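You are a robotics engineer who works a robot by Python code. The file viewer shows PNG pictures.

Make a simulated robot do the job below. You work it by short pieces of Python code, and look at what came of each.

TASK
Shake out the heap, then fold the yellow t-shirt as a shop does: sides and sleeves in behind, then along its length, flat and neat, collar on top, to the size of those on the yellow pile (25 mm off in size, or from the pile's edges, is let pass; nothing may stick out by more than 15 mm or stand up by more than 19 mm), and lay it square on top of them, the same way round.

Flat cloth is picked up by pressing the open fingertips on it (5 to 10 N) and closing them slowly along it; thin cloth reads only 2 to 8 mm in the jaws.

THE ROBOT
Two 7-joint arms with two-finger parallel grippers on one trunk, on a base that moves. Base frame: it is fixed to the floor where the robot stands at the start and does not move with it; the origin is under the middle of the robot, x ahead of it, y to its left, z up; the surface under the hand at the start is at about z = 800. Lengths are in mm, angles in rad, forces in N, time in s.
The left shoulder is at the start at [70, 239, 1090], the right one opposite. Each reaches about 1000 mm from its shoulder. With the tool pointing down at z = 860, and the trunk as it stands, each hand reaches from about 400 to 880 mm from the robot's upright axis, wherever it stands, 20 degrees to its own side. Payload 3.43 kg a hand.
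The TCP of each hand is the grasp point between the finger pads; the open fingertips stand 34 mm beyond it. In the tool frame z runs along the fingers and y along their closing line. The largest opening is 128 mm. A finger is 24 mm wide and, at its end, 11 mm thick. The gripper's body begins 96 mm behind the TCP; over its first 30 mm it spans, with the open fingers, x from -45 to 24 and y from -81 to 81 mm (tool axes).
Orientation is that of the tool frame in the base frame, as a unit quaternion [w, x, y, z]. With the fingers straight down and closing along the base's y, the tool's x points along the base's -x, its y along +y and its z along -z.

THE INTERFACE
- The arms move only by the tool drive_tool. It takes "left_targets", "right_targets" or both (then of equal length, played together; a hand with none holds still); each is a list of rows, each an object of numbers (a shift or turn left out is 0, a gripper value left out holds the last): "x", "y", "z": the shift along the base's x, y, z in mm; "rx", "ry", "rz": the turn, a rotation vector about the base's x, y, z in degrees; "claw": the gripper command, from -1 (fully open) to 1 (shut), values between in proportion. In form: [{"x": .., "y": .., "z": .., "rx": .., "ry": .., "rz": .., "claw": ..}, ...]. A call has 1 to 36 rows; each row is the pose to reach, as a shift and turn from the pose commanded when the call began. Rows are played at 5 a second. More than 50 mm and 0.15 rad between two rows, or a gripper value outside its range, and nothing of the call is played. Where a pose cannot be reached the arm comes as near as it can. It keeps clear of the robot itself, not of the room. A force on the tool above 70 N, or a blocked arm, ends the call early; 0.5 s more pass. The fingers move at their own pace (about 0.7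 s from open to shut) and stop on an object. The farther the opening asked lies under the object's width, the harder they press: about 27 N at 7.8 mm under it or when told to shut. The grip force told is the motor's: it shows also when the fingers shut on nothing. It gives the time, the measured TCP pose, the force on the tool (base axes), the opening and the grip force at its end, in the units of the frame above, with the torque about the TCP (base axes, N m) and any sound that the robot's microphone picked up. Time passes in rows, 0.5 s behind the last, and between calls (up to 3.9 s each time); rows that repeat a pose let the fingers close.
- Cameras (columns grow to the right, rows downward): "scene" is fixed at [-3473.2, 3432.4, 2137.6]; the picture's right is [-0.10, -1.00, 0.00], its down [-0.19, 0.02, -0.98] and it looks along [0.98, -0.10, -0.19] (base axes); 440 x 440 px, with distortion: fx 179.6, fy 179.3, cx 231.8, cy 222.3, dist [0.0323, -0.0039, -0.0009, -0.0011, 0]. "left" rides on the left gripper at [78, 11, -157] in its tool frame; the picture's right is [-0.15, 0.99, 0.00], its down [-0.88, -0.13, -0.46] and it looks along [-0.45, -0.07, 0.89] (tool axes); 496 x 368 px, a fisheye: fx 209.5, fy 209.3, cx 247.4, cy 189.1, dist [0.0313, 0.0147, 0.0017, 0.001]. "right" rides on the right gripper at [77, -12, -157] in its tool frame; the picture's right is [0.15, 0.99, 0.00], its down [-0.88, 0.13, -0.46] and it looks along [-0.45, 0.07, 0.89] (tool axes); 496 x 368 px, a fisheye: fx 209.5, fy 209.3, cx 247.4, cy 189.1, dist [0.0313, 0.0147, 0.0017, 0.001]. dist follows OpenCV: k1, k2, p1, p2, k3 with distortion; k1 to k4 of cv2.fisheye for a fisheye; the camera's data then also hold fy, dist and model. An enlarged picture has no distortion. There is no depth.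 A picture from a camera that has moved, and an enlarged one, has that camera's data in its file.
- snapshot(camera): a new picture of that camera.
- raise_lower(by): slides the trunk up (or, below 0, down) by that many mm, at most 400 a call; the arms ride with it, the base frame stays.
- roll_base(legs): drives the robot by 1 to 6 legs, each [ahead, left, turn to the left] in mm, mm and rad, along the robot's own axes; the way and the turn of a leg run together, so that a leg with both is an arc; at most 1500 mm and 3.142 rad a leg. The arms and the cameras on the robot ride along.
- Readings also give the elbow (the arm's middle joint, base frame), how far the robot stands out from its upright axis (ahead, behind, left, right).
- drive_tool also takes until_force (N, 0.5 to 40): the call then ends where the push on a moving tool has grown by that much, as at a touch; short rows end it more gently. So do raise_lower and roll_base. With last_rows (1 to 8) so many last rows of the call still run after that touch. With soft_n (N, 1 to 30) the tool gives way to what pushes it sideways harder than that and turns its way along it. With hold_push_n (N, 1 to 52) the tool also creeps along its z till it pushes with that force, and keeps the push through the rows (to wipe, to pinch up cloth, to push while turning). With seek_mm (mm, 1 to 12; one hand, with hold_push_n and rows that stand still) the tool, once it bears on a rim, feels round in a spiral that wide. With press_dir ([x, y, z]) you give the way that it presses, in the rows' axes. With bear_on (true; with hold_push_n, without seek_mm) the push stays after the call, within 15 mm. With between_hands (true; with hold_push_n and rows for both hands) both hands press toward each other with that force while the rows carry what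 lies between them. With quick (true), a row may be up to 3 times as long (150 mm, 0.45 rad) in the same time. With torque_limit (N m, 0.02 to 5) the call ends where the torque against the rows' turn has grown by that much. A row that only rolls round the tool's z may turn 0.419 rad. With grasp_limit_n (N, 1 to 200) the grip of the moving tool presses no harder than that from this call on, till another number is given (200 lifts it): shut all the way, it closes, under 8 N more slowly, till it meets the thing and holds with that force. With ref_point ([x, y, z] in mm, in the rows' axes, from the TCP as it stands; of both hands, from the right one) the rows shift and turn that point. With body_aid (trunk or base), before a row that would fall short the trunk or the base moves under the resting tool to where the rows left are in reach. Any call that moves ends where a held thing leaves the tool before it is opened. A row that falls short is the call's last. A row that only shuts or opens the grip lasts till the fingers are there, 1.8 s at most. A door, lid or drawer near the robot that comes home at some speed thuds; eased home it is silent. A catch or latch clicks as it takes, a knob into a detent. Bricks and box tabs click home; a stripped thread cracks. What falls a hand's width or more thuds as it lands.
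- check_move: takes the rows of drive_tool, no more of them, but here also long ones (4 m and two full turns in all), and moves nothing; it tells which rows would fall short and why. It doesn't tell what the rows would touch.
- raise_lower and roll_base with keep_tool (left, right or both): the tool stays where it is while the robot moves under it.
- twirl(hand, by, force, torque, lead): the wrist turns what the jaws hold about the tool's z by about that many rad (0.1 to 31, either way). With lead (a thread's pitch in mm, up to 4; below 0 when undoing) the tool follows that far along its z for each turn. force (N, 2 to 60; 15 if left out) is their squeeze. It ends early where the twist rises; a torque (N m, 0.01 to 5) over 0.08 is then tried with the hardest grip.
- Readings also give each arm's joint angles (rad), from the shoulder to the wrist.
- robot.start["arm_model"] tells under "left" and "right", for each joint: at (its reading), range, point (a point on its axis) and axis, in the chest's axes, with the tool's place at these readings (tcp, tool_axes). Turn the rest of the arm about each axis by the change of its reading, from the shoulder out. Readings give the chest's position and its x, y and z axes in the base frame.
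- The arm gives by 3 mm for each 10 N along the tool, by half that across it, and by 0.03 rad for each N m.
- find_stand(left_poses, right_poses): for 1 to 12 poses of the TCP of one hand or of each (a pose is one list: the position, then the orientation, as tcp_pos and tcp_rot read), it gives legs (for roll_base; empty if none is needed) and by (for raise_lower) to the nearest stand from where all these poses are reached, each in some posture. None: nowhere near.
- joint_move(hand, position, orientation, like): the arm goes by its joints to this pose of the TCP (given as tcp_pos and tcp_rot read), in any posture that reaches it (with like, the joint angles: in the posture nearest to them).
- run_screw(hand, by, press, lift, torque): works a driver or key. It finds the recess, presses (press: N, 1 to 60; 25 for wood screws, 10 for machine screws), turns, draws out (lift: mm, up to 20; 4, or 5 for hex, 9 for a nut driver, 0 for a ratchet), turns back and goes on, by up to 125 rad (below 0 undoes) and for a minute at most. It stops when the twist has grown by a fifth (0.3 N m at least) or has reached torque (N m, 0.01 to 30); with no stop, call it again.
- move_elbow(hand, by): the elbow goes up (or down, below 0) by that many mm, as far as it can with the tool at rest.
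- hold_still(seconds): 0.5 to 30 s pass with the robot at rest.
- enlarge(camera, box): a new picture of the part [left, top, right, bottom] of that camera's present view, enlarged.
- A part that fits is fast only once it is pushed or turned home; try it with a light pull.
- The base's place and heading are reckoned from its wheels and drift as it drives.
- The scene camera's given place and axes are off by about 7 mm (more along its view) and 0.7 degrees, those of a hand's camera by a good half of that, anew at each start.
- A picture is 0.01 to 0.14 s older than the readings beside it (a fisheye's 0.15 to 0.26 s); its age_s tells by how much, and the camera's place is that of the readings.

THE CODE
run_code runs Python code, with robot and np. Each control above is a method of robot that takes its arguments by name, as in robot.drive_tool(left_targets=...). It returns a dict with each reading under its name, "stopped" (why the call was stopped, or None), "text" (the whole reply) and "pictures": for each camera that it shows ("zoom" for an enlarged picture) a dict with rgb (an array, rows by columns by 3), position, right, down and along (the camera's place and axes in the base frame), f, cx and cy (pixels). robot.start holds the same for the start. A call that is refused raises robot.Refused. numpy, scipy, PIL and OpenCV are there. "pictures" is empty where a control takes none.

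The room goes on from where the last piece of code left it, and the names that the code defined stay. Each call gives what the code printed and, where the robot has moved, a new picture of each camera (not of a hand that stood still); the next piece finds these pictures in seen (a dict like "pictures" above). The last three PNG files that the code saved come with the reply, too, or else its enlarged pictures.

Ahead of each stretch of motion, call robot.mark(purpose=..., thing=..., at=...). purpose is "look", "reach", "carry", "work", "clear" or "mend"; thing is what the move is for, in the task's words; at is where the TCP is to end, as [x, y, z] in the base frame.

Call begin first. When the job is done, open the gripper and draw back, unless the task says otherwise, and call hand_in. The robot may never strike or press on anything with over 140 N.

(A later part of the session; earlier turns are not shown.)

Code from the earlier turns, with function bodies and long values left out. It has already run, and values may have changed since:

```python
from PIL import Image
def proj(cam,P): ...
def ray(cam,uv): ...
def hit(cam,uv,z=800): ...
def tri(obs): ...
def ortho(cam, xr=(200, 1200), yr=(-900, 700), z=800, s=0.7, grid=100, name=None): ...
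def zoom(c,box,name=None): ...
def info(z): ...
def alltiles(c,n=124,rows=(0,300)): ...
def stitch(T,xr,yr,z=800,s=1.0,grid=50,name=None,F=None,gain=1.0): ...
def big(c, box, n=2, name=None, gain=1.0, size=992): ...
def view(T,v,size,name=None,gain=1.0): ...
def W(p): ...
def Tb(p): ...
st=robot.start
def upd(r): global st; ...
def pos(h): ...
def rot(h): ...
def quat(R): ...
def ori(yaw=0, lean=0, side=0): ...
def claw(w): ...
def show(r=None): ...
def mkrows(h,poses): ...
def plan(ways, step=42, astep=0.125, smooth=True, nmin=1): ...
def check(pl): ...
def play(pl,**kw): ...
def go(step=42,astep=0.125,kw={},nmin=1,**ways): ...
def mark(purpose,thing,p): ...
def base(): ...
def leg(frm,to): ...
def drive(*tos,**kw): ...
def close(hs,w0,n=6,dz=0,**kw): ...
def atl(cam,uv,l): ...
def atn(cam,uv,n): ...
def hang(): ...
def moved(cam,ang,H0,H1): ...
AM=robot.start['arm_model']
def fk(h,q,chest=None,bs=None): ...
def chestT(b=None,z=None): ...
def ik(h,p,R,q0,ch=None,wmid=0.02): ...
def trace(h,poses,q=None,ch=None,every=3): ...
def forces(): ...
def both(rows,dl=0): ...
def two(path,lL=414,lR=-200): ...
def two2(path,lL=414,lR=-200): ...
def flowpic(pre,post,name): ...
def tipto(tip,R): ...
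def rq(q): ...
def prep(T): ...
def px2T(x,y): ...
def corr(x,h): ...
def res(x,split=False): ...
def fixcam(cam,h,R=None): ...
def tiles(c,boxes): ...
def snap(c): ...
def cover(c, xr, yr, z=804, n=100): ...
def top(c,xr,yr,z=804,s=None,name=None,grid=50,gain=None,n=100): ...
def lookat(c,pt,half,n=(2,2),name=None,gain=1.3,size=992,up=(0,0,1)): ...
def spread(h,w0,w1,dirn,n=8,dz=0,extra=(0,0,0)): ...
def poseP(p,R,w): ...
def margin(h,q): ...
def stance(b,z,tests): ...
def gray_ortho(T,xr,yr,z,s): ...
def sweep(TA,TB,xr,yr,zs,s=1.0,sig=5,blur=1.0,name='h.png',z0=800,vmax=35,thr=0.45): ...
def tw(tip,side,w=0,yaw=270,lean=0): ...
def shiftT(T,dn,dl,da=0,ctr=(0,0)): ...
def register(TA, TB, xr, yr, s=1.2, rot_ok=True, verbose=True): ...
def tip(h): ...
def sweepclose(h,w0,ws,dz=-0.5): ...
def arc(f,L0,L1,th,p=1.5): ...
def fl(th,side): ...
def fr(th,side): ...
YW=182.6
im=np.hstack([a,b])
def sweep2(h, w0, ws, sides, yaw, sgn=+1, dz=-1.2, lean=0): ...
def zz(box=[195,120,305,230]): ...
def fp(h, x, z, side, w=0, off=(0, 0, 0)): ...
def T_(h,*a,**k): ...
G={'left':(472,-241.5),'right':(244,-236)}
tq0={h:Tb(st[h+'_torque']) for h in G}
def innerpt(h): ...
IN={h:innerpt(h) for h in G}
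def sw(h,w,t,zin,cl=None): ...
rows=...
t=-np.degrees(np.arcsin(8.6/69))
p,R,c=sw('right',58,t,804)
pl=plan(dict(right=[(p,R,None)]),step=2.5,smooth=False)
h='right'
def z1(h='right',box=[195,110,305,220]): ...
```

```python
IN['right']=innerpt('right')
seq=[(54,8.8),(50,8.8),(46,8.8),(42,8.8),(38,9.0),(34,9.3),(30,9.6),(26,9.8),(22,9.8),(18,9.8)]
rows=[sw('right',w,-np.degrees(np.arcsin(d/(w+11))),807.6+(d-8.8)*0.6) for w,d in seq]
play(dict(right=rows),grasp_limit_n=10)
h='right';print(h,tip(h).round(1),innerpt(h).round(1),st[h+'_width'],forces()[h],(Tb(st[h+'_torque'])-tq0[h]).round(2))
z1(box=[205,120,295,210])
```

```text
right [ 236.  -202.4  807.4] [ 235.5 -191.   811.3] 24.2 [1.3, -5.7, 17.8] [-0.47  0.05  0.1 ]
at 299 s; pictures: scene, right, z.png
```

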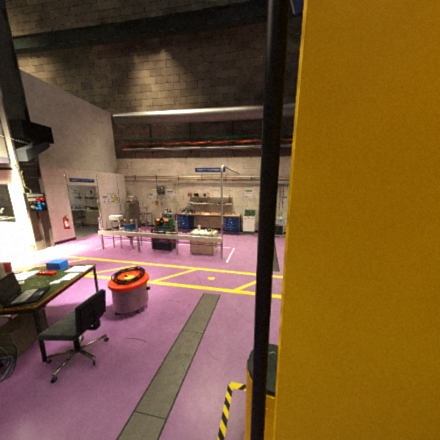

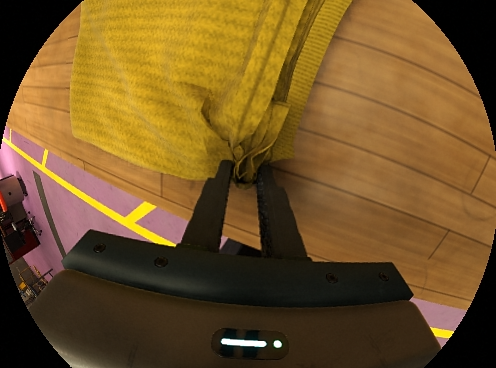

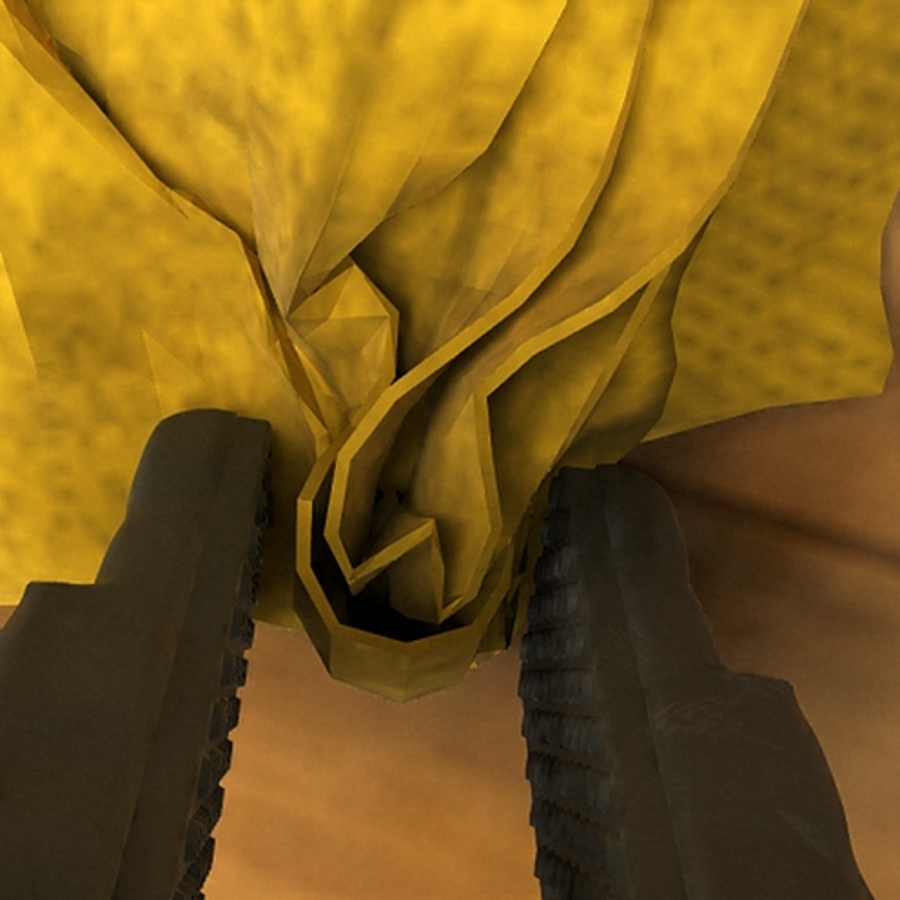

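```python
rows=[sw('right',20,-18.5,809.4,16),sw('right',16,-19.5,809.0,12),sw('right',13,-20.5,808.6,0),sw('right',11,-21,808.4,0),sw('right',11,-21,808.4,0),sw('right',11,-21,808.4,0)]
play(dict(right=rows),grasp_limit_n=10)
for h in G: print(h,tip(h).round(1),innerpt(h).round(1),st[h+'_width'],st[h+'_gripper_force'],forces()[h])
z1(box=[205,120,295,210])
```

```text
left [ 470.6 -222.   809.3] [ 470.4 -217.4  810.2] 9.4 8.1 [-1.3, -0.1, 2.7]
right [ 235.2 -196.7  806.9] [ 234.8 -189.2  809.8] 16.1 7.7 [1.4, -3.8, 11.3]
at 302 s; pictures: scene, right, z.png
```

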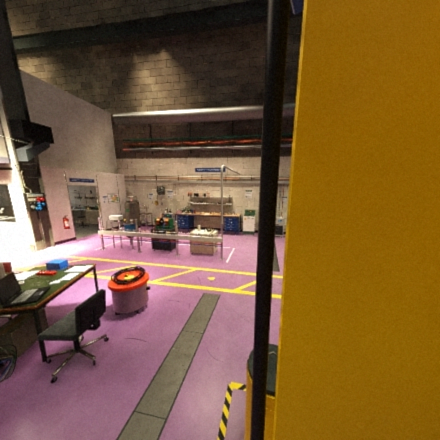

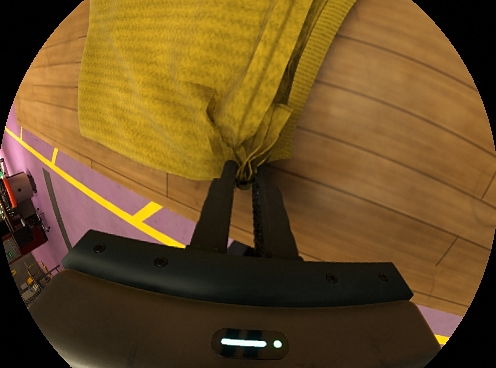

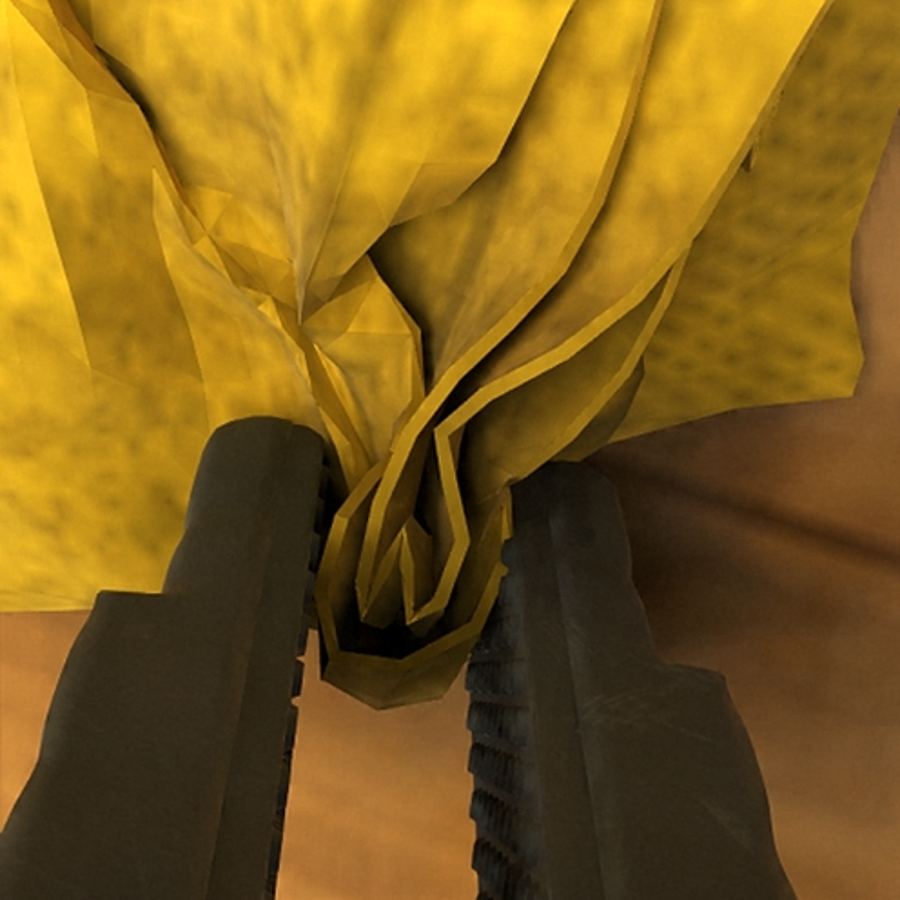

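```python
mark('carry','folded yellow t-shirt',(355,-200,1215))
tl=tip('left');tr=tip('right')
R_=[poseP(*tw(tr+(0,0,1.0),-21,0,YW))]*3+[poseP(*tw(tr+(0,0,2.5),-21,0,YW))]*2
L_=[poseP(*tw(tl+(0,0,0),-11,0,YW))]*5
play(dict(right=R_),grasp_limit_n=12)
print(st['right_width'],st['right_gripper_force'],forces())
if st['right_width']>6.5:
    pl=plan(dict(left=[tw(tl+(0,2,25),-16,0,YW),tw(tl+(0,8,75),-20,0,YW)],right=[tw(tr+(0,1,24),-21,0,YW),tw(tr+(0,3,72),-20,0,YW)]),step=16); play(pl)
for h in G: print(h,tip(h).round(1),st[h+'_width'],st[h+'_gripper_force'],forces()[h])
zz([175,90,325,240])
```

```text
13.8 10.5 {'left': [-1.5, -0.0, 2.4], 'right': [0.7, -1.2, 7.7]}
left [ 471.  -214.   883.1] 7.4 14.2 [-1.0, -0.1, -0.6]
right [ 235.3 -193.6  876.9] 8.5 10.7 [1.1, 0.7, -0.3]
at 307 s; pictures: scene, right, left, z.png
```

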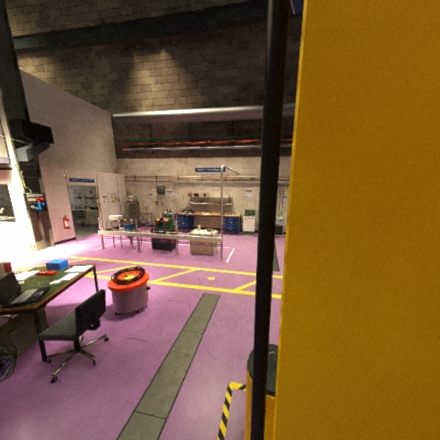

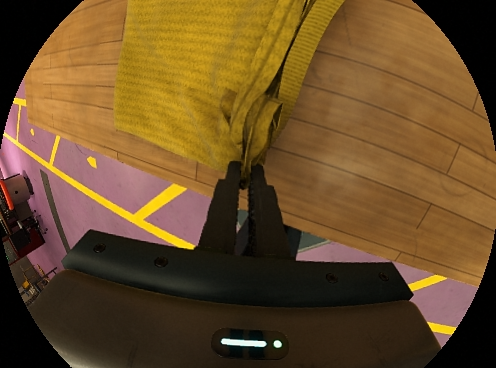

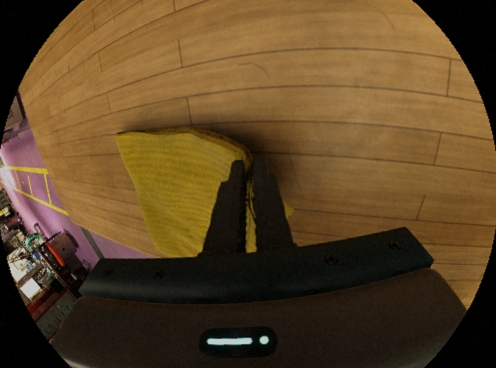

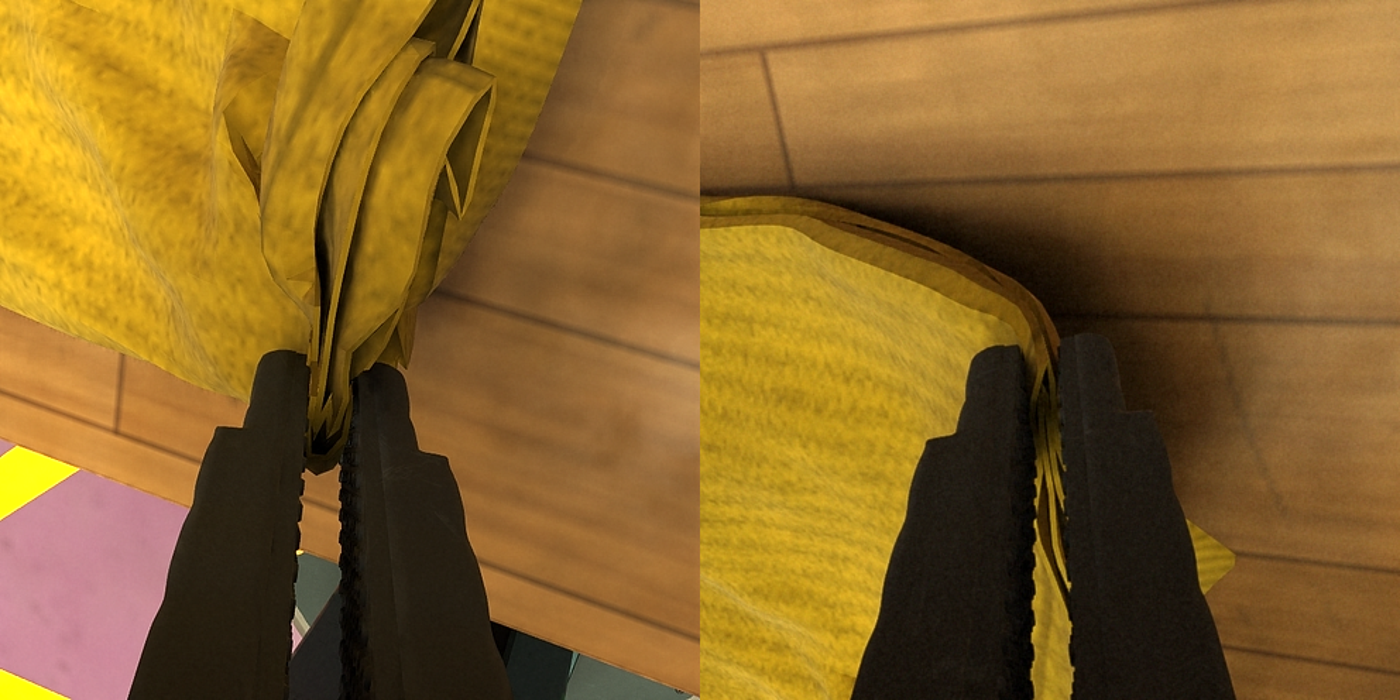

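```python
P=robot.start['pictures']
Image.fromarray(np.hstack([P['left']['rgb'],P['right']['rgb']])).resize((1686,626),Image.BICUBIC).save('st.png')
for c in ('left','right'): print(c,Tb(P[c]['position']).round(),Tb(P[c]['along']).round(2))
import os; print(sorted(os.listdir('.')))
def iscam(x): return isinstance(x,dict) and 'rgb' in x and 'position' in x
for k,v_ in list(globals().items()):
    if iscam(v_): print(k,'cam',Tb(v_['position']).round(),Tb(v_['along']).round(2),round(v_['f']))
    elif isinstance(v_,list) and v_ and iscam(v_[0]): print(k,len(v_),Tb(v_[0]['position']).round(),Tb(v_[0]['along']).round(2))
    elif isinstance(v_,dict) and any(iscam(x) for x in v_.values()): print(k,{kk:Tb(x['position']).round().tolist() for kk,x in v_.items() if iscam(x)})
```

```text
left [ 465.  402. 1278.] [ 0.45  0.06 -0.89]
right [ 450.  -79. 1271.] [ 0.41  0.19 -0.89]
['.link', '.mark', '.new', '.shown', 'both.png', 'h.png', 'l.png', 'now.json', 'pics', 'printed.txt', 'r.png', 'r2.png', 'st.png', 'z.png', 'z1.png', 'z2.png', 'z3.png']
seen {'scene': [-4297.0, 2320.0, 2138.0], 'right': [314.0, -243.0, 1061.0], 'left': [552.0, -286.0, 1057.0]}
v cam [ 318. -239.  992.] [ 0.6   0.02 -0.8 ] 1563
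S {'scene': [-4297.0, 2320.0, 2138.0], 'right': [450.0, -79.0, 1271.0], 'left': [465.0, 402.0, 1278.0]}
z2 cam [ 465.  402. 1278.] [ 0.45  0.06 -0.89] 482
z3 cam [ 450.  -79. 1271.] [ 0.41  0.19 -0.89] 266
z4 cam [ 450.  -79. 1271.] [ 0.41  0.19 -0.89] 322
z5 cam [ 465.  402. 1278.] [ 0.45  0.06 -0.89] 222
TR0 18 [ 450.  -79. 1271.] [ 0.41  0.19 -0.89]
TL0 18 [ 465.  402. 1278.] [ 0.45  0.06 -0.89]
hR cam [ 450.  -79. 1271.] [ 0.15  0.44 -0.88] 1684
hL cam [ 465.  402. 1278.] [ 0.1  -0.46 -0.88] 1684
TR1 5 [ 308. -112. 1271.] [ 0.45  0.07 -0.89]
pR cam [ 308. -112. 1271.] [ 0.33 -0.71 -0.63] 1547
hR1 cam [ 308. -112. 1271.] [ 0.37  0.48 -0.79] 1846
TL 6 [ 539.   37. 1274.] [-0.46  0.18 -0.87]
TR2 12 [ 325. -260. 1066.] [-0.45  0.12 -0.89]
a1 cam [ 716. -152. 1564.] [ 0.62  0.09 -0.78] 856
a2 cam [ 417.  474. 1677.] [ 0.21 -0.64 -0.74] 823
a3 cam [ 351. -322. 1395.] [ 0.48  0.86 -0.19] 1546
a4 cam [ 352. -427. 1304.] [0.12 0.99 0.03] 2939
b1 cam [ 328.  285. 1780.] [ 0.64 -0.41 -0.64] 1083
z cam [ 327. -258. 1074.] [-0.46  0.12 -0.88] 1850
cam cam [ 325. -260. 1066.] [-0.45  0.12 -0.89] 210
a5 cam [ 352. -427. 1304.] [0.19 0.84 0.51] 3629
a6 cam [ 351. -322. 1395.] [ 0.38  0.74 -0.55] 1615
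a7 cam [ 354. -256. 1254.] [ 0.5   0.82 -0.28] 973
c6 cam [ 813. -337. 1394.] [-0.39  0.74 -0.55] 1615
c3 cam [ 351.  -97. 1051.] [ 0.19  0.3  -0.94] 982
a8 cam [ 351.  -90. 1254.] [ 0.69  0.51 -0.51] 1101
a9 cam [ 408.  -45. 1244.] [ 0.68  0.48 -0.56] 1033
TR 12 [ 363.   64. 1266.] [-0.45  0.04 -0.89]
pre cam [ 211. -116.  997.] [ 0.38  0.07 -0.92] 769
post cam [ 211. -115.  997.] [ 0.39  0.07 -0.92] 769
c1 cam [709. -55. 987.] [-0.03 -0.38 -0.93] 1971
c2 cam [604. 454. 985.] [-0.12 -0.38 -0.92] 1970
fR cam [ 489.  -52. 1288.] [ 0.06 -0.35 -0.94] 2274
fL cam [ 492.  437. 1286.] [-0.04 -0.33 -0.94] 2274
a 9 [ 313. -249. 1022.] [-0.45  0.05 -0.89]
b 6 [ 539. -289. 1061.] [-0.47  0.25 -0.85]
TRc 18 [ 493.  -54. 1281.] [ 0.06 -0.44 -0.89]
TLc 18 [ 491.  434. 1279.] [-0.08 -0.46 -0.89]
T1 6 [301. 492. 985.] [-0.08 -0.46 -0.88]
T2 15 [ 170. -112.  996.] [ 0.45  0.06 -0.89]
V_R3 12 [ 351.  -97. 1051.] [ 0.44  0.06 -0.9 ]
V_L3 6 [ 313.  461. 1029.] [-0.07 -0.46 -0.89]
V_R4 20 [ 326. -108. 1151.] [ 0.44  0.06 -0.9 ]
V_L4 4 [ 331.  476. 1089.] [-0.08 -0.46 -0.88]
T 4 [ 549.  412. 1059.] [-0.45 -0.07 -0.89]
V_R5 20 [ 303.  -88. 1095.] [ 0.45  0.05 -0.89]
V_L5 9 [336. 478. 997.] [-0.23 -0.46 -0.86]
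V_R6 20 [ 303.  -88. 1095.] [ 0.45  0.05 -0.89]
V_L6 6 [ 399.  475. 1099.] [-0.07 -0.46 -0.88]
VL 8 [ 399.  475. 1099.] [-0.07 -0.46 -0.88]
VL7 4 [ 368.  469. 1011.] [-0.23 -0.46 -0.86]
V_R8 20 [ 303.  -88. 1095.] [ 0.45  0.05 -0.89]
V_L8 9 [ 431.  424. 1160.] [-0.08 -0.45 -0.89]
V_R9 15 [ 653.  -73. 1110.] [ 0.06 -0.45 -0.89]
V_L9 4 [ 600.  459. 1089.] [-0.07 -0.45 -0.89]
B 11 [ 376.    6. 1191.] [-0.2 -0.4 -0.9]
V_R10 16 [208. -42. 987.] [ 0.5  -0.44 -0.75]
V_L10 12 [350. 458. 960.] [ 0.54 -0.46 -0.71]
V_R11 11 [ 376.    6. 1191.] [-0.2 -0.4 -0.9]
V_L11 12 [ 491.  456. 1139.] [-0.33 -0.34 -0.88]
V_R12 9 [ 456.   97. 1190.] [-0.2 -0.4 -0.9]
TL2 9 [ 539. -289. 1061.] [-0.47  0.25 -0.85]
ZK cam [ 327. -258. 1074.] [-0.46  0.12 -0.88] 1850
P {'scene': [-4297.0, 2320.0, 2138.0], 'right': [450.0, -79.0, 1271.0], 'left': [465.0, 402.0, 1278.0]}
at 307 s; pictures: st.png
```

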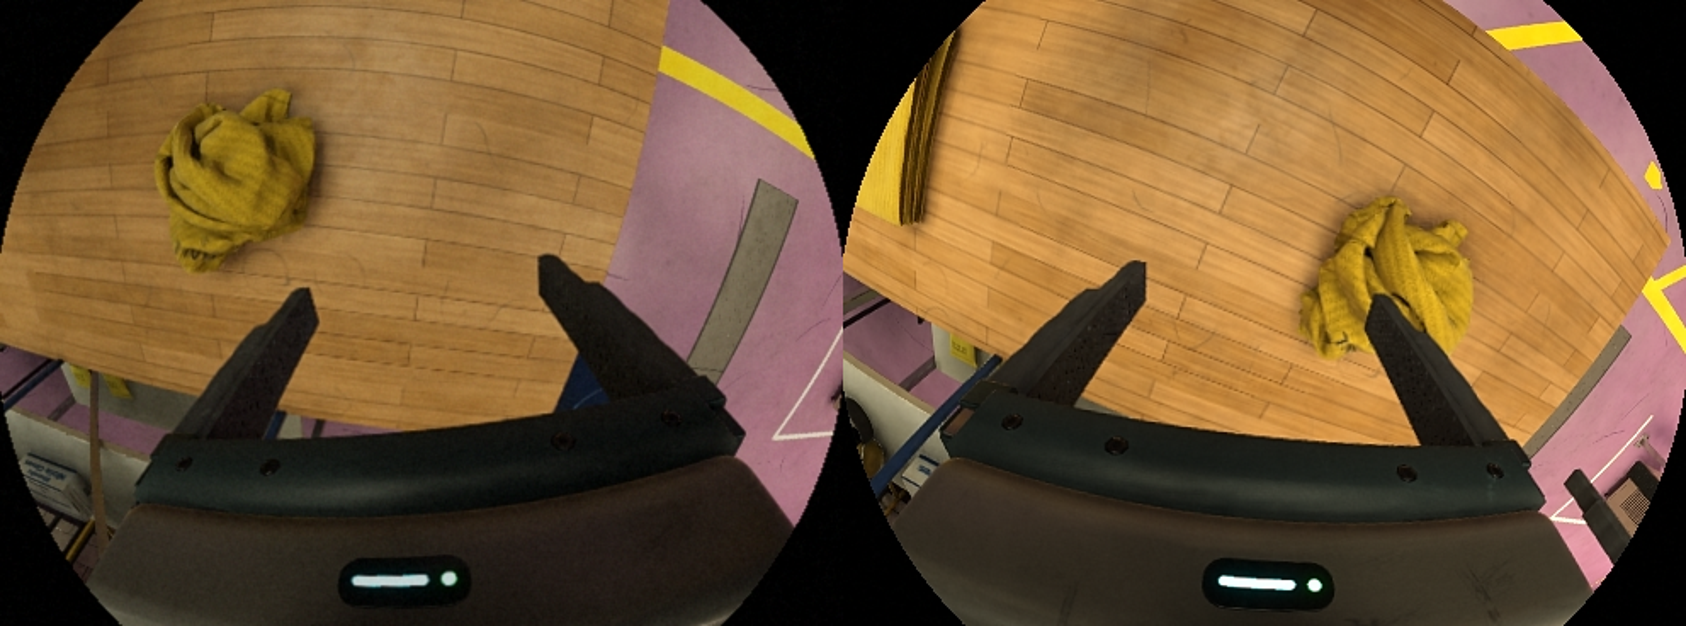

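```python
fs=sorted(os.listdir('pics'),key=lambda f:os.path.getmtime('pics/'+f)); print(len(fs),fs[:12],fs[-5:])
im=Image.open('pics/'+fs[-1]); print(im.size,im.info)
```

```text
2512 ['213_right.png', '1115_zoom.png', '669_zoom.json', '011_zoom.png', '1131_zoom.json', '1172_right.json', '321_left.json', '784_left.json', '106_zoom.png', '1183_right.png', '001_scene.png', '408_zoom.png'] ['545_zoom.json', '084_left.png', '1233_right.json', '1166_zoom.png', '564_zoom.json']
Traceback (most recent call last):
  File "code116", line 2, in <module>
    im=Image.open('pics/'+fs[-1]); print(im.size,im.info)
PIL.UnidentifiedImageError: cannot identify image file 'pics/564_zoom.json'
at 307 s; pictures: none, as the robot has not moved
```

```python
import json,glob
J=sorted([f for f in glob.glob('pics/*.json') if ('left' in f or 'right' in f)],key=lambda f:int(os.path.basename(f).split('_')[0]))
print(len(J),json.load(open(J[0])))
seenp=set();C=[]
for f in J:
    d=json.load(open(f)); p=Tb(d['position']); key=tuple((p/15).round())
    if key in seenp: continue
    seenp.add(key)
    d2=Tb([0,0,0]); tgt=np.array([400,-1250,1100.])-p; tgt/=np.linalg.norm(tgt)
    al,ri,dn=Tb(d['along']),Tb(d['right']),Tb(d['down'])
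    ang=np.degrees(np.arccos(tgt@al)); C.append((ang,f,p.round(),al.round(2),round(float(tgt@dn),2)))
C.sort(key=lambda x:x[0])
for c in C[:14]: print(c)
```

```text
286 {'position': [559.2, 255.5, 1277.7], 'right': [0.1457, 0.9893, -0.0], 'down': [0.8812, -0.1298, 0.4547], 'along': [0.4498, -0.0663, -0.8907], 'f': 209.5, 'cx': 247.4, 'cy': 189.1, 'fy': 209.3, 'dist': [0.0313, 0.0147, 0.0017, 0.001], 'model': 'fisheye', 'age_s': 0.211}
(np.float64(37.09813586922893), 'pics/162_left.json', array([ 563.,  211., 1893.]), array([ 0.15, -0.45, -0.88]), -0.56)
(np.float64(50.49085577013291), 'pics/202_left.json', array([ 417.,  474., 1677.]), array([ 0.58, -0.45, -0.68]), 0.77)
(np.float64(51.512187128991954), 'pics/108_left.json', array([ 328.,  285., 1780.]), array([ 0.81, -0.54, -0.23]), -0.19)
(np.float64(53.14038775888138), 'pics/273_left.json', array([101., 516., 964.]), array([ 0.52, -0.57, -0.64]), 0.77)
(np.float64(53.99199506897516), 'pics/176_left.json', array([ 505.,  158., 1892.]), array([ 0.42, -0.21, -0.88]), -0.26)
(np.float64(54.5448750091549), 'pics/213_right.json', array([ 411., -145., 1689.]), array([ 0.62, -0.27, -0.73]), 0.76)
(np.float64(54.667831272791204), 'pics/197_right.json', array([ 409., -133., 1689.]), array([ 0.62, -0.27, -0.73]), 0.76)
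(np.float64(54.74041143214686), 'pics/410_right.json', array([ 489.,  -52., 1288.]), array([ 0.06, -0.45, -0.89]), 0.79)
(np.float64(56.7494126989824), 'pics/410_left.json', array([ 492.,  437., 1286.]), array([-0.07, -0.45, -0.89]), 0.83)
(np.float64(59.99477467706132), 'pics/896_right.json', array([ 413.,  -50., 1175.]), array([ 0.14, -0.45, -0.88]), 0.85)
(np.float64(60.16822120924481), 'pics/672_left.json', array([ 124.,  436., 1134.]), array([ 0.24, -0.45, -0.86]), 0.82)
(np.float64(60.715993414293436), 'pics/295_right.json', array([ 319.,  -51., 1141.]), array([ 0.07, -0.46, -0.89]), 0.87)
(np.float64(60.71741914642822), 'pics/234_left.json', array([ 731.,  491., 1564.]), array([ 0.59, -0.45, -0.68]), 0.86)
(np.float64(61.077290668780016), 'pics/841_left.json', array([ 432.,  427., 1166.]), array([-0.07, -0.45, -0.89]), 0.87)
at 307 s; pictures: none, as the robot has not moved
```

```python
ims=[np.array(Image.open('pics/%s.png'%n).convert('RGB')) for n in('162_left','108_left','176_left','213_right')]
im=np.vstack([np.hstack(ims[:2]),np.hstack(ims[2:])]); Image.fromarray(np.clip(im*1.3,0,255).astype(np.uint8)).resize((1786,1325),Image.BICUBIC).save('st.png')
```

```text
at 307 s; pictures: st.png
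```

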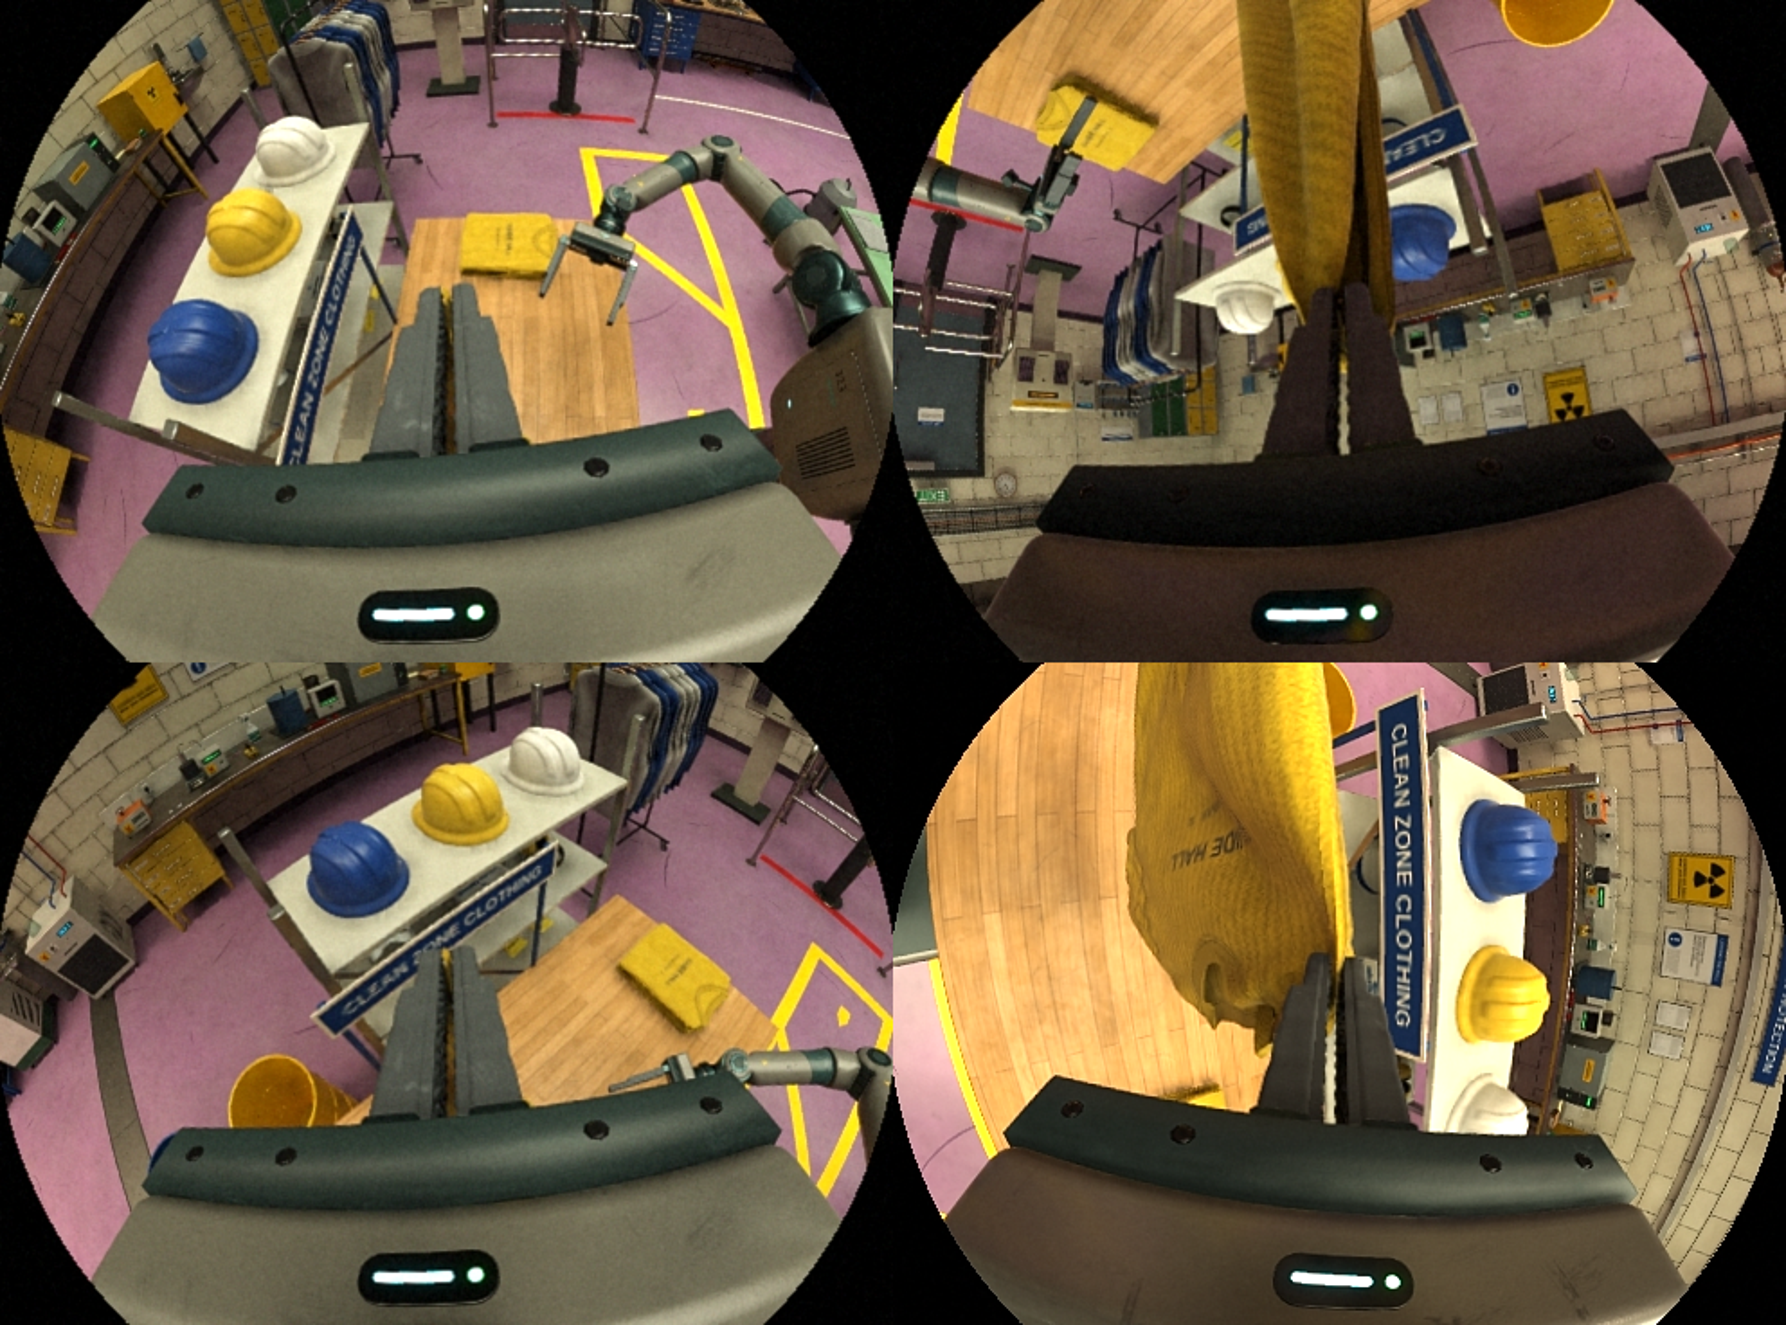

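```python
lc=-735
def lay(h,n,z,side,yaw=270,lc=lc):
    p,R,_=tw((n,lc+(118 if h=='left' else -118),z),side,0,yaw); return (h,p,R)
for bn in (-130,-170,-210):
  for bl in (-735,-660):
    for z in (1150,1250,1350):
        stance((bn,bl,0),z,[lay(h,*a) for a in((725,1170,20),(540,1055,40),(435,880,58)) for h in('left','right')])
```

```text
(-130, -735, 0) 1150 [(0, 0.47, 6), (0, 0.47, 6), (0, 0.08, 7), (0, 0.45, 4), (9, 0.0, 5), (0, 0.02, 4)]
(-130, -735, 0) 1250 [(0, 0.59, 6), (0, 0.59, 6), (0, 0.15, 7), (0, 0.41, 4), (17, 0.0, 5), (2, 0.0, 5)]
(-130, -735, 0) 1350 [(0, 0.66, 2), (0, 0.66, 2), (0, 0.23, 7), (0, 0.44, 4), (23, 0.0, 5), (8, 0.0, 5)]
(-130, -660, 0) 1150 [(1, 0.24, 4), (0, 0.48, 6), (0, 0.01, 7), (0, 0.41, 4), (10, 0.0, 5), (11, 0.0, 4)]
(-130, -660, 0) 1250 [(0, 0.45, 2), (0, 0.59, 6), (0, 0.08, 7), (0, 0.36, 4), (18, 0.0, 5), (10, 0.0, 5)]
(-130, -660, 0) 1350 [(0, 0.5, 2), (0, 0.68, 6), (0, 0.15, 7), (0, 0.39, 4), (23, 0.0, 5), (15, 0.0, 5)]
(-170, -735, 0) 1150 [(10, 0.16, 4), (10, 0.16, 4), (0, 0.17, 7), (0, 0.58, 4), (7, 0.0, 5), (0, 0.05, 5)]
(-170, -735, 0) 1250 [(0, 0.39, 4), (0, 0.39, 4), (0, 0.23, 7), (0, 0.54, 4), (14, 0.0, 5), (2, 0.0, 5)]
(-170, -735, 0) 1350 [(0, 0.53, 2), (0, 0.53, 2), (0, 0.25, 5), (0, 0.48, 5), (20, 0.0, 5), (7, 0.0, 5)]
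(-170, -660, 0) 1150 [(16, 0.15, 4), (6, 0.16, 4), (0, 0.11, 7), (0, 0.54, 4), (8, 0.0, 5), (2, 0.0, 5)]
(-170, -660, 0) 1250 [(4, 0.18, 4), (0, 0.53, 4), (0, 0.16, 7), (0, 0.49, 4), (15, 0.0, 5), (9, 0.0, 5)]
(-170, -660, 0) 1350 [(0, 0.33, 2), (0, 0.66, 2), (0, 0.2, 7), (0, 0.46, 5), (20, 0.0, 5), (14, 0.0, 5)]
(-210, -735, 0) 1150 [(25, 0.15, 4), (25, 0.15, 4), (0, 0.26, 7), (0, 0.69, 6), (5, 0.0, 5), (0, 0.06, 5)]
(-210, -735, 0) 1250 [(14, 0.15, 4), (14, 0.15, 4), (0, 0.29, 7), (0, 0.67, 4), (12, 0.0, 5), (2, 0.0, 5)]
(-210, -735, 0) 1350 [(7, 0.16, 4), (8, 0.16, 4), (0, 0.28, 5), (0, 0.51, 5), (17, 0.0, 5), (6, 0.0, 5)]
(-210, -660, 0) 1150 [(32, 0.14, 4), (22, 0.15, 4), (0, 0.2, 7), (0, 0.67, 4), (6, 0.0, 5), (1, 0.0, 5)]
(-210, -660, 0) 1250 [(20, 0.15, 4), (11, 0.15, 4), (0, 0.23, 7), (0, 0.63, 4), (12, 0.0, 5), (7, 0.0, 5)]
(-210, -660, 0) 1350 [(14, 0.15, 4), (4, 0.17, 4), (0, 0.25, 7), (0, 0.5, 5), (17, 0.0, 5), (12, 0.0, 5)]
at 307 s; pictures: none, as the robot has not moved
```

```python
print(np.round(AM['left']['range'],2),np.round(AM['right']['range'],2))
def laypath(h,tend,ttop=28,nf=728,Lf=295):
    o=[]
    for th in (90,75,60,45,30,15,3):
        t=np.radians(th);k=1/(np.cos(t)**1.5+np.sin(t)**1.5)**(1/1.5)
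        o.append(lay(h,nf-Lf*k*np.cos(t),868+Lf*k*np.sin(t),ttop+(tend-ttop)*(90-th)/87))
    return o
def scan(b,z,tend,ttop=28):
    ch=chestT(np.array(b,float),z); out=[]
    for h in('left','right'):
        q=np.array(st[h+'_joint angles'],float)
        # come via the turn
        for yaw in (200,225,250):
            q,e,a=ik(h,*lay(h,b[0]+600,1170,0,yaw)[1:],q,ch,wmid=0.1)
        res=[]
        for _,p,R in laypath(h,tend,ttop):
            for _ in range(2): q,e,a=ik(h,p,R,q,ch,wmid=0.05)
            res.append((round(e),)+margin(h,q))
        out.append(res); qq=q
        print(b,z,tend,h,[res[i] for i in(0,2,4,6)],q.round(2))
for b,z,te in [((-150,-735,0),1050,55),((-150,-735,0),1100,50),((-150,-735,0),1150,45),((-180,-735,0),1100,50),((-180,-735,0),1000,60),((-180,-790,0),1100,50)]:
    scan(b,z,te,35)
```

```text
[[-1.15  2.97]
 [-0.4   2.57]
 [-2.57  2.57]
 [ 0.03  2.51]
 [-2.86  2.86]
 [-2.01  2.01]
 [-3.    3.  ]] [[-1.15  2.97]
 [-0.4   2.57]
 [-2.57  2.57]
 [ 0.03  2.51]
 [-2.86  2.86]
 [-2.01  2.01]
 [-3.    3.  ]]
(-150, -735, 0) 1050 55 left [(0, 0.53, 2), (0, 0.26, 7), (0, 0.0, 7), (2, 0.0, 7)] [ 1.19  0.54 -1.2   2.49 -2.68  2.01  3.  ]
(-150, -735, 0) 1050 55 right [(0, 0.53, 2), (0, 0.64, 6), (0, 0.31, 4), (0, 0.02, 4)] [ 1.92  0.5  -2.02  2.49 -2.47  1.6   0.54]
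(-150, -735, 0) 1100 50 left [(0, 0.61, 2), (0, 0.24, 7), (0, 0.02, 7), (0, 0.02, 6)] [ 1.08  0.53 -1.18  2.44 -2.71  1.99  2.96]
(-150, -735, 0) 1100 50 right [(0, 0.61, 2), (0, 0.66, 6), (0, 0.31, 4), (0, 0.07, 4)] [ 1.81  0.52 -2.    2.44 -2.49  1.58  0.48]
(-150, -735, 0) 1150 45 left [(0, 0.66, 2), (0, 0.24, 7), (0, 0.06, 7), (0, 0.08, 6)] [ 0.98  0.54 -1.16  2.38 -2.72  1.93  2.92]
(-150, -735, 0) 1150 45 right [(0, 0.66, 2), (0, 0.67, 6), (0, 0.33, 4), (0, 0.13, 4)] [ 1.69  0.54 -1.98  2.38 -2.5   1.54  0.42]
(-180, -735, 0) 1100 50 left [(0, 0.51, 2), (0, 0.31, 7), (0, 0.1, 7), (0, 0.09, 6)] [ 1.08  0.54 -1.15  2.36 -2.71  1.91  2.9 ]
(-180, -735, 0) 1100 50 right [(0, 0.51, 2), (0, 0.68, 6), (0, 0.4, 4), (0, 0.15, 4)] [ 1.77  0.54 -1.96  2.36 -2.49  1.53  0.39]
(-180, -735, 0) 1000 60 left [(10, 0.14, 4), (0, 0.36, 7), (0, 0.07, 7), (0, 0.02, 6)] [ 1.28  0.53 -1.18  2.44 -2.68  1.99  2.97]
(-180, -735, 0) 1000 60 right [(10, 0.14, 4), (0, 0.65, 6), (0, 0.41, 4), (0, 0.07, 4)] [ 1.99  0.52 -1.99  2.44 -2.47  1.57  0.47]
(-180, -790, 0) 1100 50 left [(0, 0.61, 2), (0, 0.37, 7), (0, 0.17, 7), (0, 0.11, 4)] [ 1.    0.67 -1.04  2.4  -2.68  1.84  2.81]
(-180, -790, 0) 1100 50 right [(0, 0.37, 2), (0, 0.67, 6), (0, 0.46, 4), (0, 0.22, 4)] [ 1.83  0.37 -2.01  2.29 -2.43  1.52  0.51]
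at 307 s; pictures: none, as the robot has not moved
```

```python
HD=118.4
def pair(mid,yaw,side,dz=-9,ds=0,w=0):
    a=np.radians(yaw-180); v=np.array([np.cos(a),np.sin(a),0]); u=np.array([-np.sin(a),np.cos(a),0])
    m=np.array(mid,float)
    return dict(left=tw(m+HD*v-[0,0,dz/2]-ds/2*u,side,w,yaw),right=tw(m-HD*v+[0,0,dz/2]+ds/2*u,side,w,yaw))
def pairs(L): P=[pair(*a) for a in L]; return {h:[p[h] for p in P] for h in('left','right')}
# note: yaw 182.5 in the table frame is -2.5 deg skew of the strip => use its true direction first
print(pair((353,-204,880),177.5,-20,-6,10)['left'][0].round(), Tb(pos('left')).round(), Tb(rot('left').apply([0,1,0])).round(3))
```

```text
[ 471. -226.  915.] [ 472. -226.  915.] [ 0.041 -0.939 -0.341]
at 307 s; pictures: none, as the robot has not moved
```

```python
L=[((354,-188,960),179,-20,-7,8),((360,-172,1060),180,-12,-8,4),((385,-163,1128),192,-4,-9,0),((460,-161,1166),220,8,-9,0),((560,-161,1185),250,20,-9,0),((640,-161,1190),269,30,-9,0)]
pl=plan(pairs(L),step=34,astep=0.10); r=check(pl)
for h in pl: trace(h,pl[h],every=5)
```

```text
24 rows: every row is in reach
left 0 [ 472. -222.  931.] [ 1.62  0.01 -1.92  1.43 -1.52  1.58  1.43] 0.0 0.0
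left 5 [ 478. -182. 1094.] [ 1.93  0.18 -1.88  1.58 -1.26  1.54  1.31] 0.0 0.0
left 10 [ 522. -115. 1183.] [ 2.05  0.39 -1.87  1.52 -1.14  1.48  1.48] 0.0 0.0
left 15 [ 562.  -69. 1210.] [ 2.05  0.52 -1.83  1.53 -1.23  1.38  1.84] 0.0 0.0
left 20 [ 602.  -45. 1222.] [ 2.05  0.57 -1.8   1.58 -1.46  1.3   2.34] 0.0 0.0
left 23 [ 625.  -42. 1224.] [ 2.01  0.55 -1.77  1.6  -1.64  1.32  2.62] 0.0 0.0
right 0 [ 236. -203.  925.] [ 1.33  0.45 -1.69  2.42 -2.01  1.27  1.97] 0.0 0.0
right 5 [ 241. -178. 1086.] [ 1.73  0.3  -1.5   2.35 -1.48  1.36  2.07] 0.0 0.0
right 10 [ 312. -209. 1174.] [ 2.01  0.3  -1.59  2.07 -1.16  1.49  1.32] 0.0 0.0
right 15 [ 416. -246. 1201.] [ 2.15  0.31 -1.79  1.87 -1.23  1.51  0.6 ] 0.0 0.0
right 20 [ 547. -272. 1213.] [ 2.11  0.34 -1.85  1.68 -1.49  1.42 -0.04] 0.0 0.0
right 23 [ 621. -279. 1215.] [ 2.02  0.36 -1.81  1.55 -1.64  1.32 -0.35] 0.0 0.0
at 308 s; pictures: scene
```

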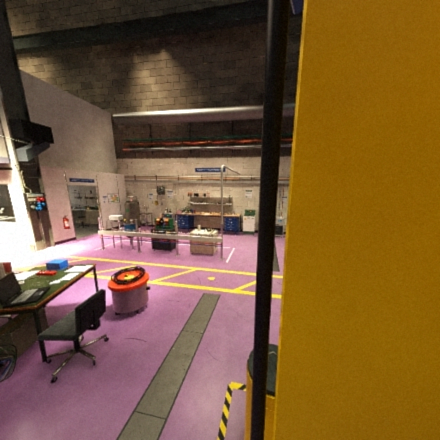

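```python
mark('carry','folded yellow t-shirt',(625,-160,1220))
play({h:v[:6] for h,v in pl.items()}); print([(st[h+'_width'],st[h+'_gripper_force']) for h in G],forces())
if min(st[h+'_width'] for h in G)>6.0:
    play({h:v[6:] for h,v in pl.items()})
show(); zz([150,40,350,240])
```

```text
[(7.4, 14.0), (8.5, 10.8)] {'left': [-0.6, -0.1, -0.6], 'right': [1.5, 0.6, -0.7]}
t 314.8 stopped None base [-166.1, -166.3, -0.284] chest [-161.3, -166.2, 1249.1]
  left T [ 625.   -42.9 1224.1] F [-0.3, -0.1, -0.6] w 6.9 g 12.9 q [1.99, 0.56, -1.717, 1.62, -1.672, 1.361, 2.628] elb [ 306.  234. 1399.]
  right T [ 620.3 -279.  1215. ] F [0.9, -0.5, -0.1] w 8.3 g 10.6 q [1.902, 0.387, -1.604, 1.571, -1.758, 1.47, -0.36] elb [ 343. -577. 1382.]
at 315 s; pictures: scene, right, left, z.png
```

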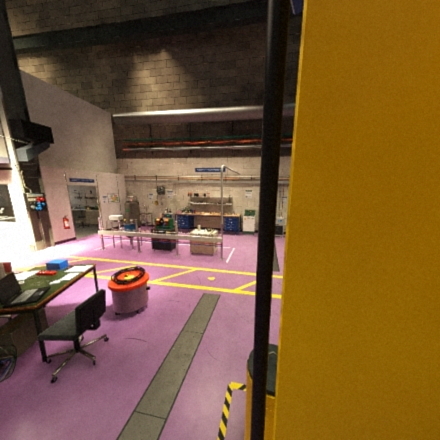

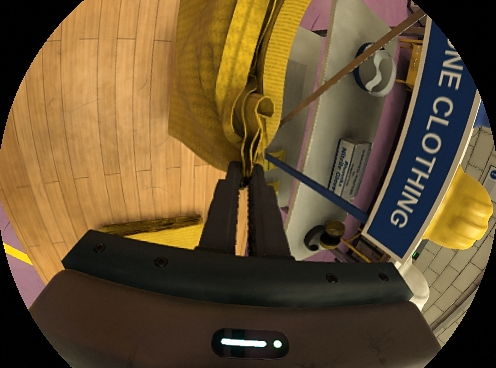

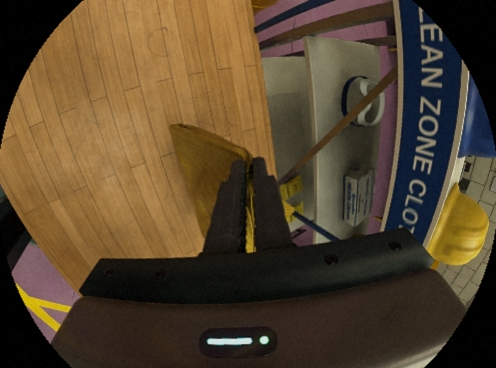

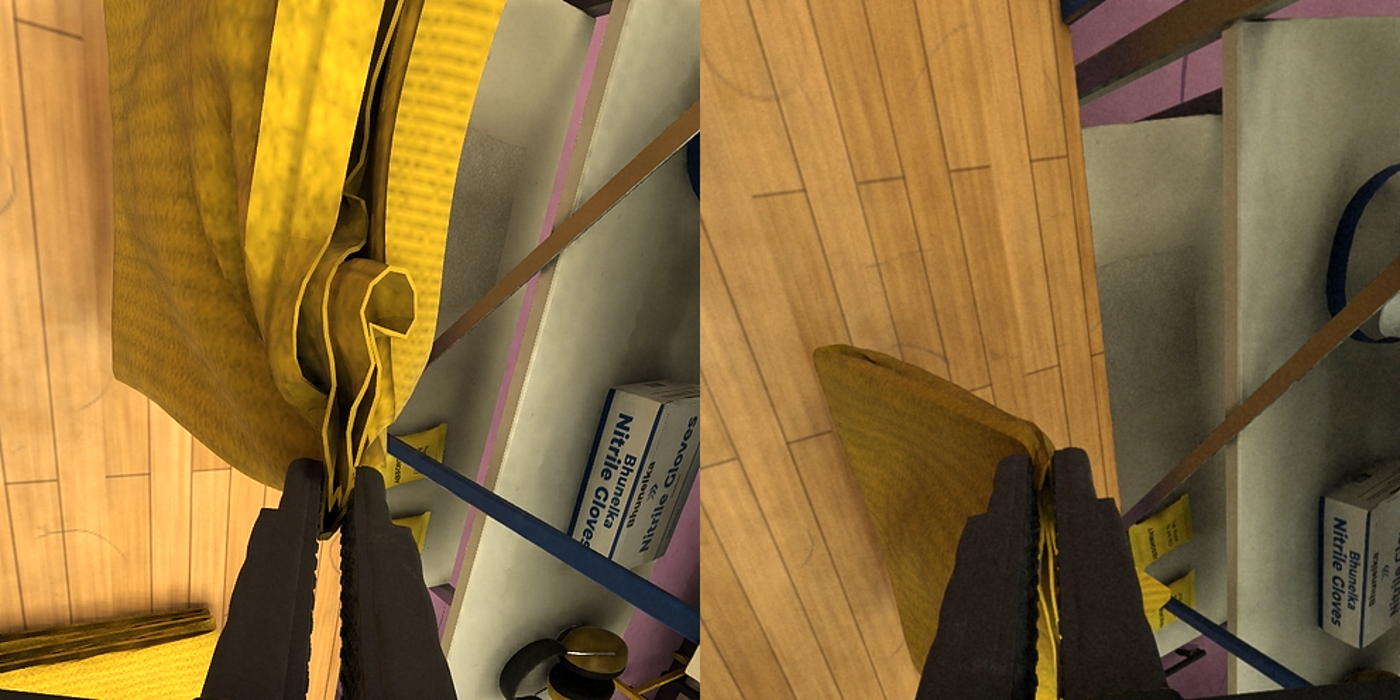

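```python
cl=snap('left');cr=snap('right')
for c,uv,ll in((cl,(171.5,125.5),-43+22),(cr,(168,135),-279-22)):
    o=Tb(c['position']);d=Tb(ray(c,uv)); print(o.round(),d.round(3))
    for z in (860,880,900): print('  z',z,(o+d*(z-o[2])/d[2]).round())
v1=lookat('left',(650,-40,900),(90,90),(1,1),'z1.png',gain=1.6,up=(0,1,0))
v2=lookat('right',(650,-170,900),(190,190),(2,2),'z2.png',gain=1.4,up=(0,1,0))
```

```text
[ 560.   34. 1358.] [ 0.137 -0.106 -0.985]
  z 860 [630. -20. 860.]
  z 880 [627. -17. 880.]
  z 900 [624. -15. 900.]
[ 539. -202. 1342.] [ 0.164 -0.23  -0.959]
  z 860 [ 622. -317.  860.]
  z 880 [ 618. -313.  880.]
  z 900 [ 615. -308.  900.]
at 315 s; pictures: z1.png, z2.png
```

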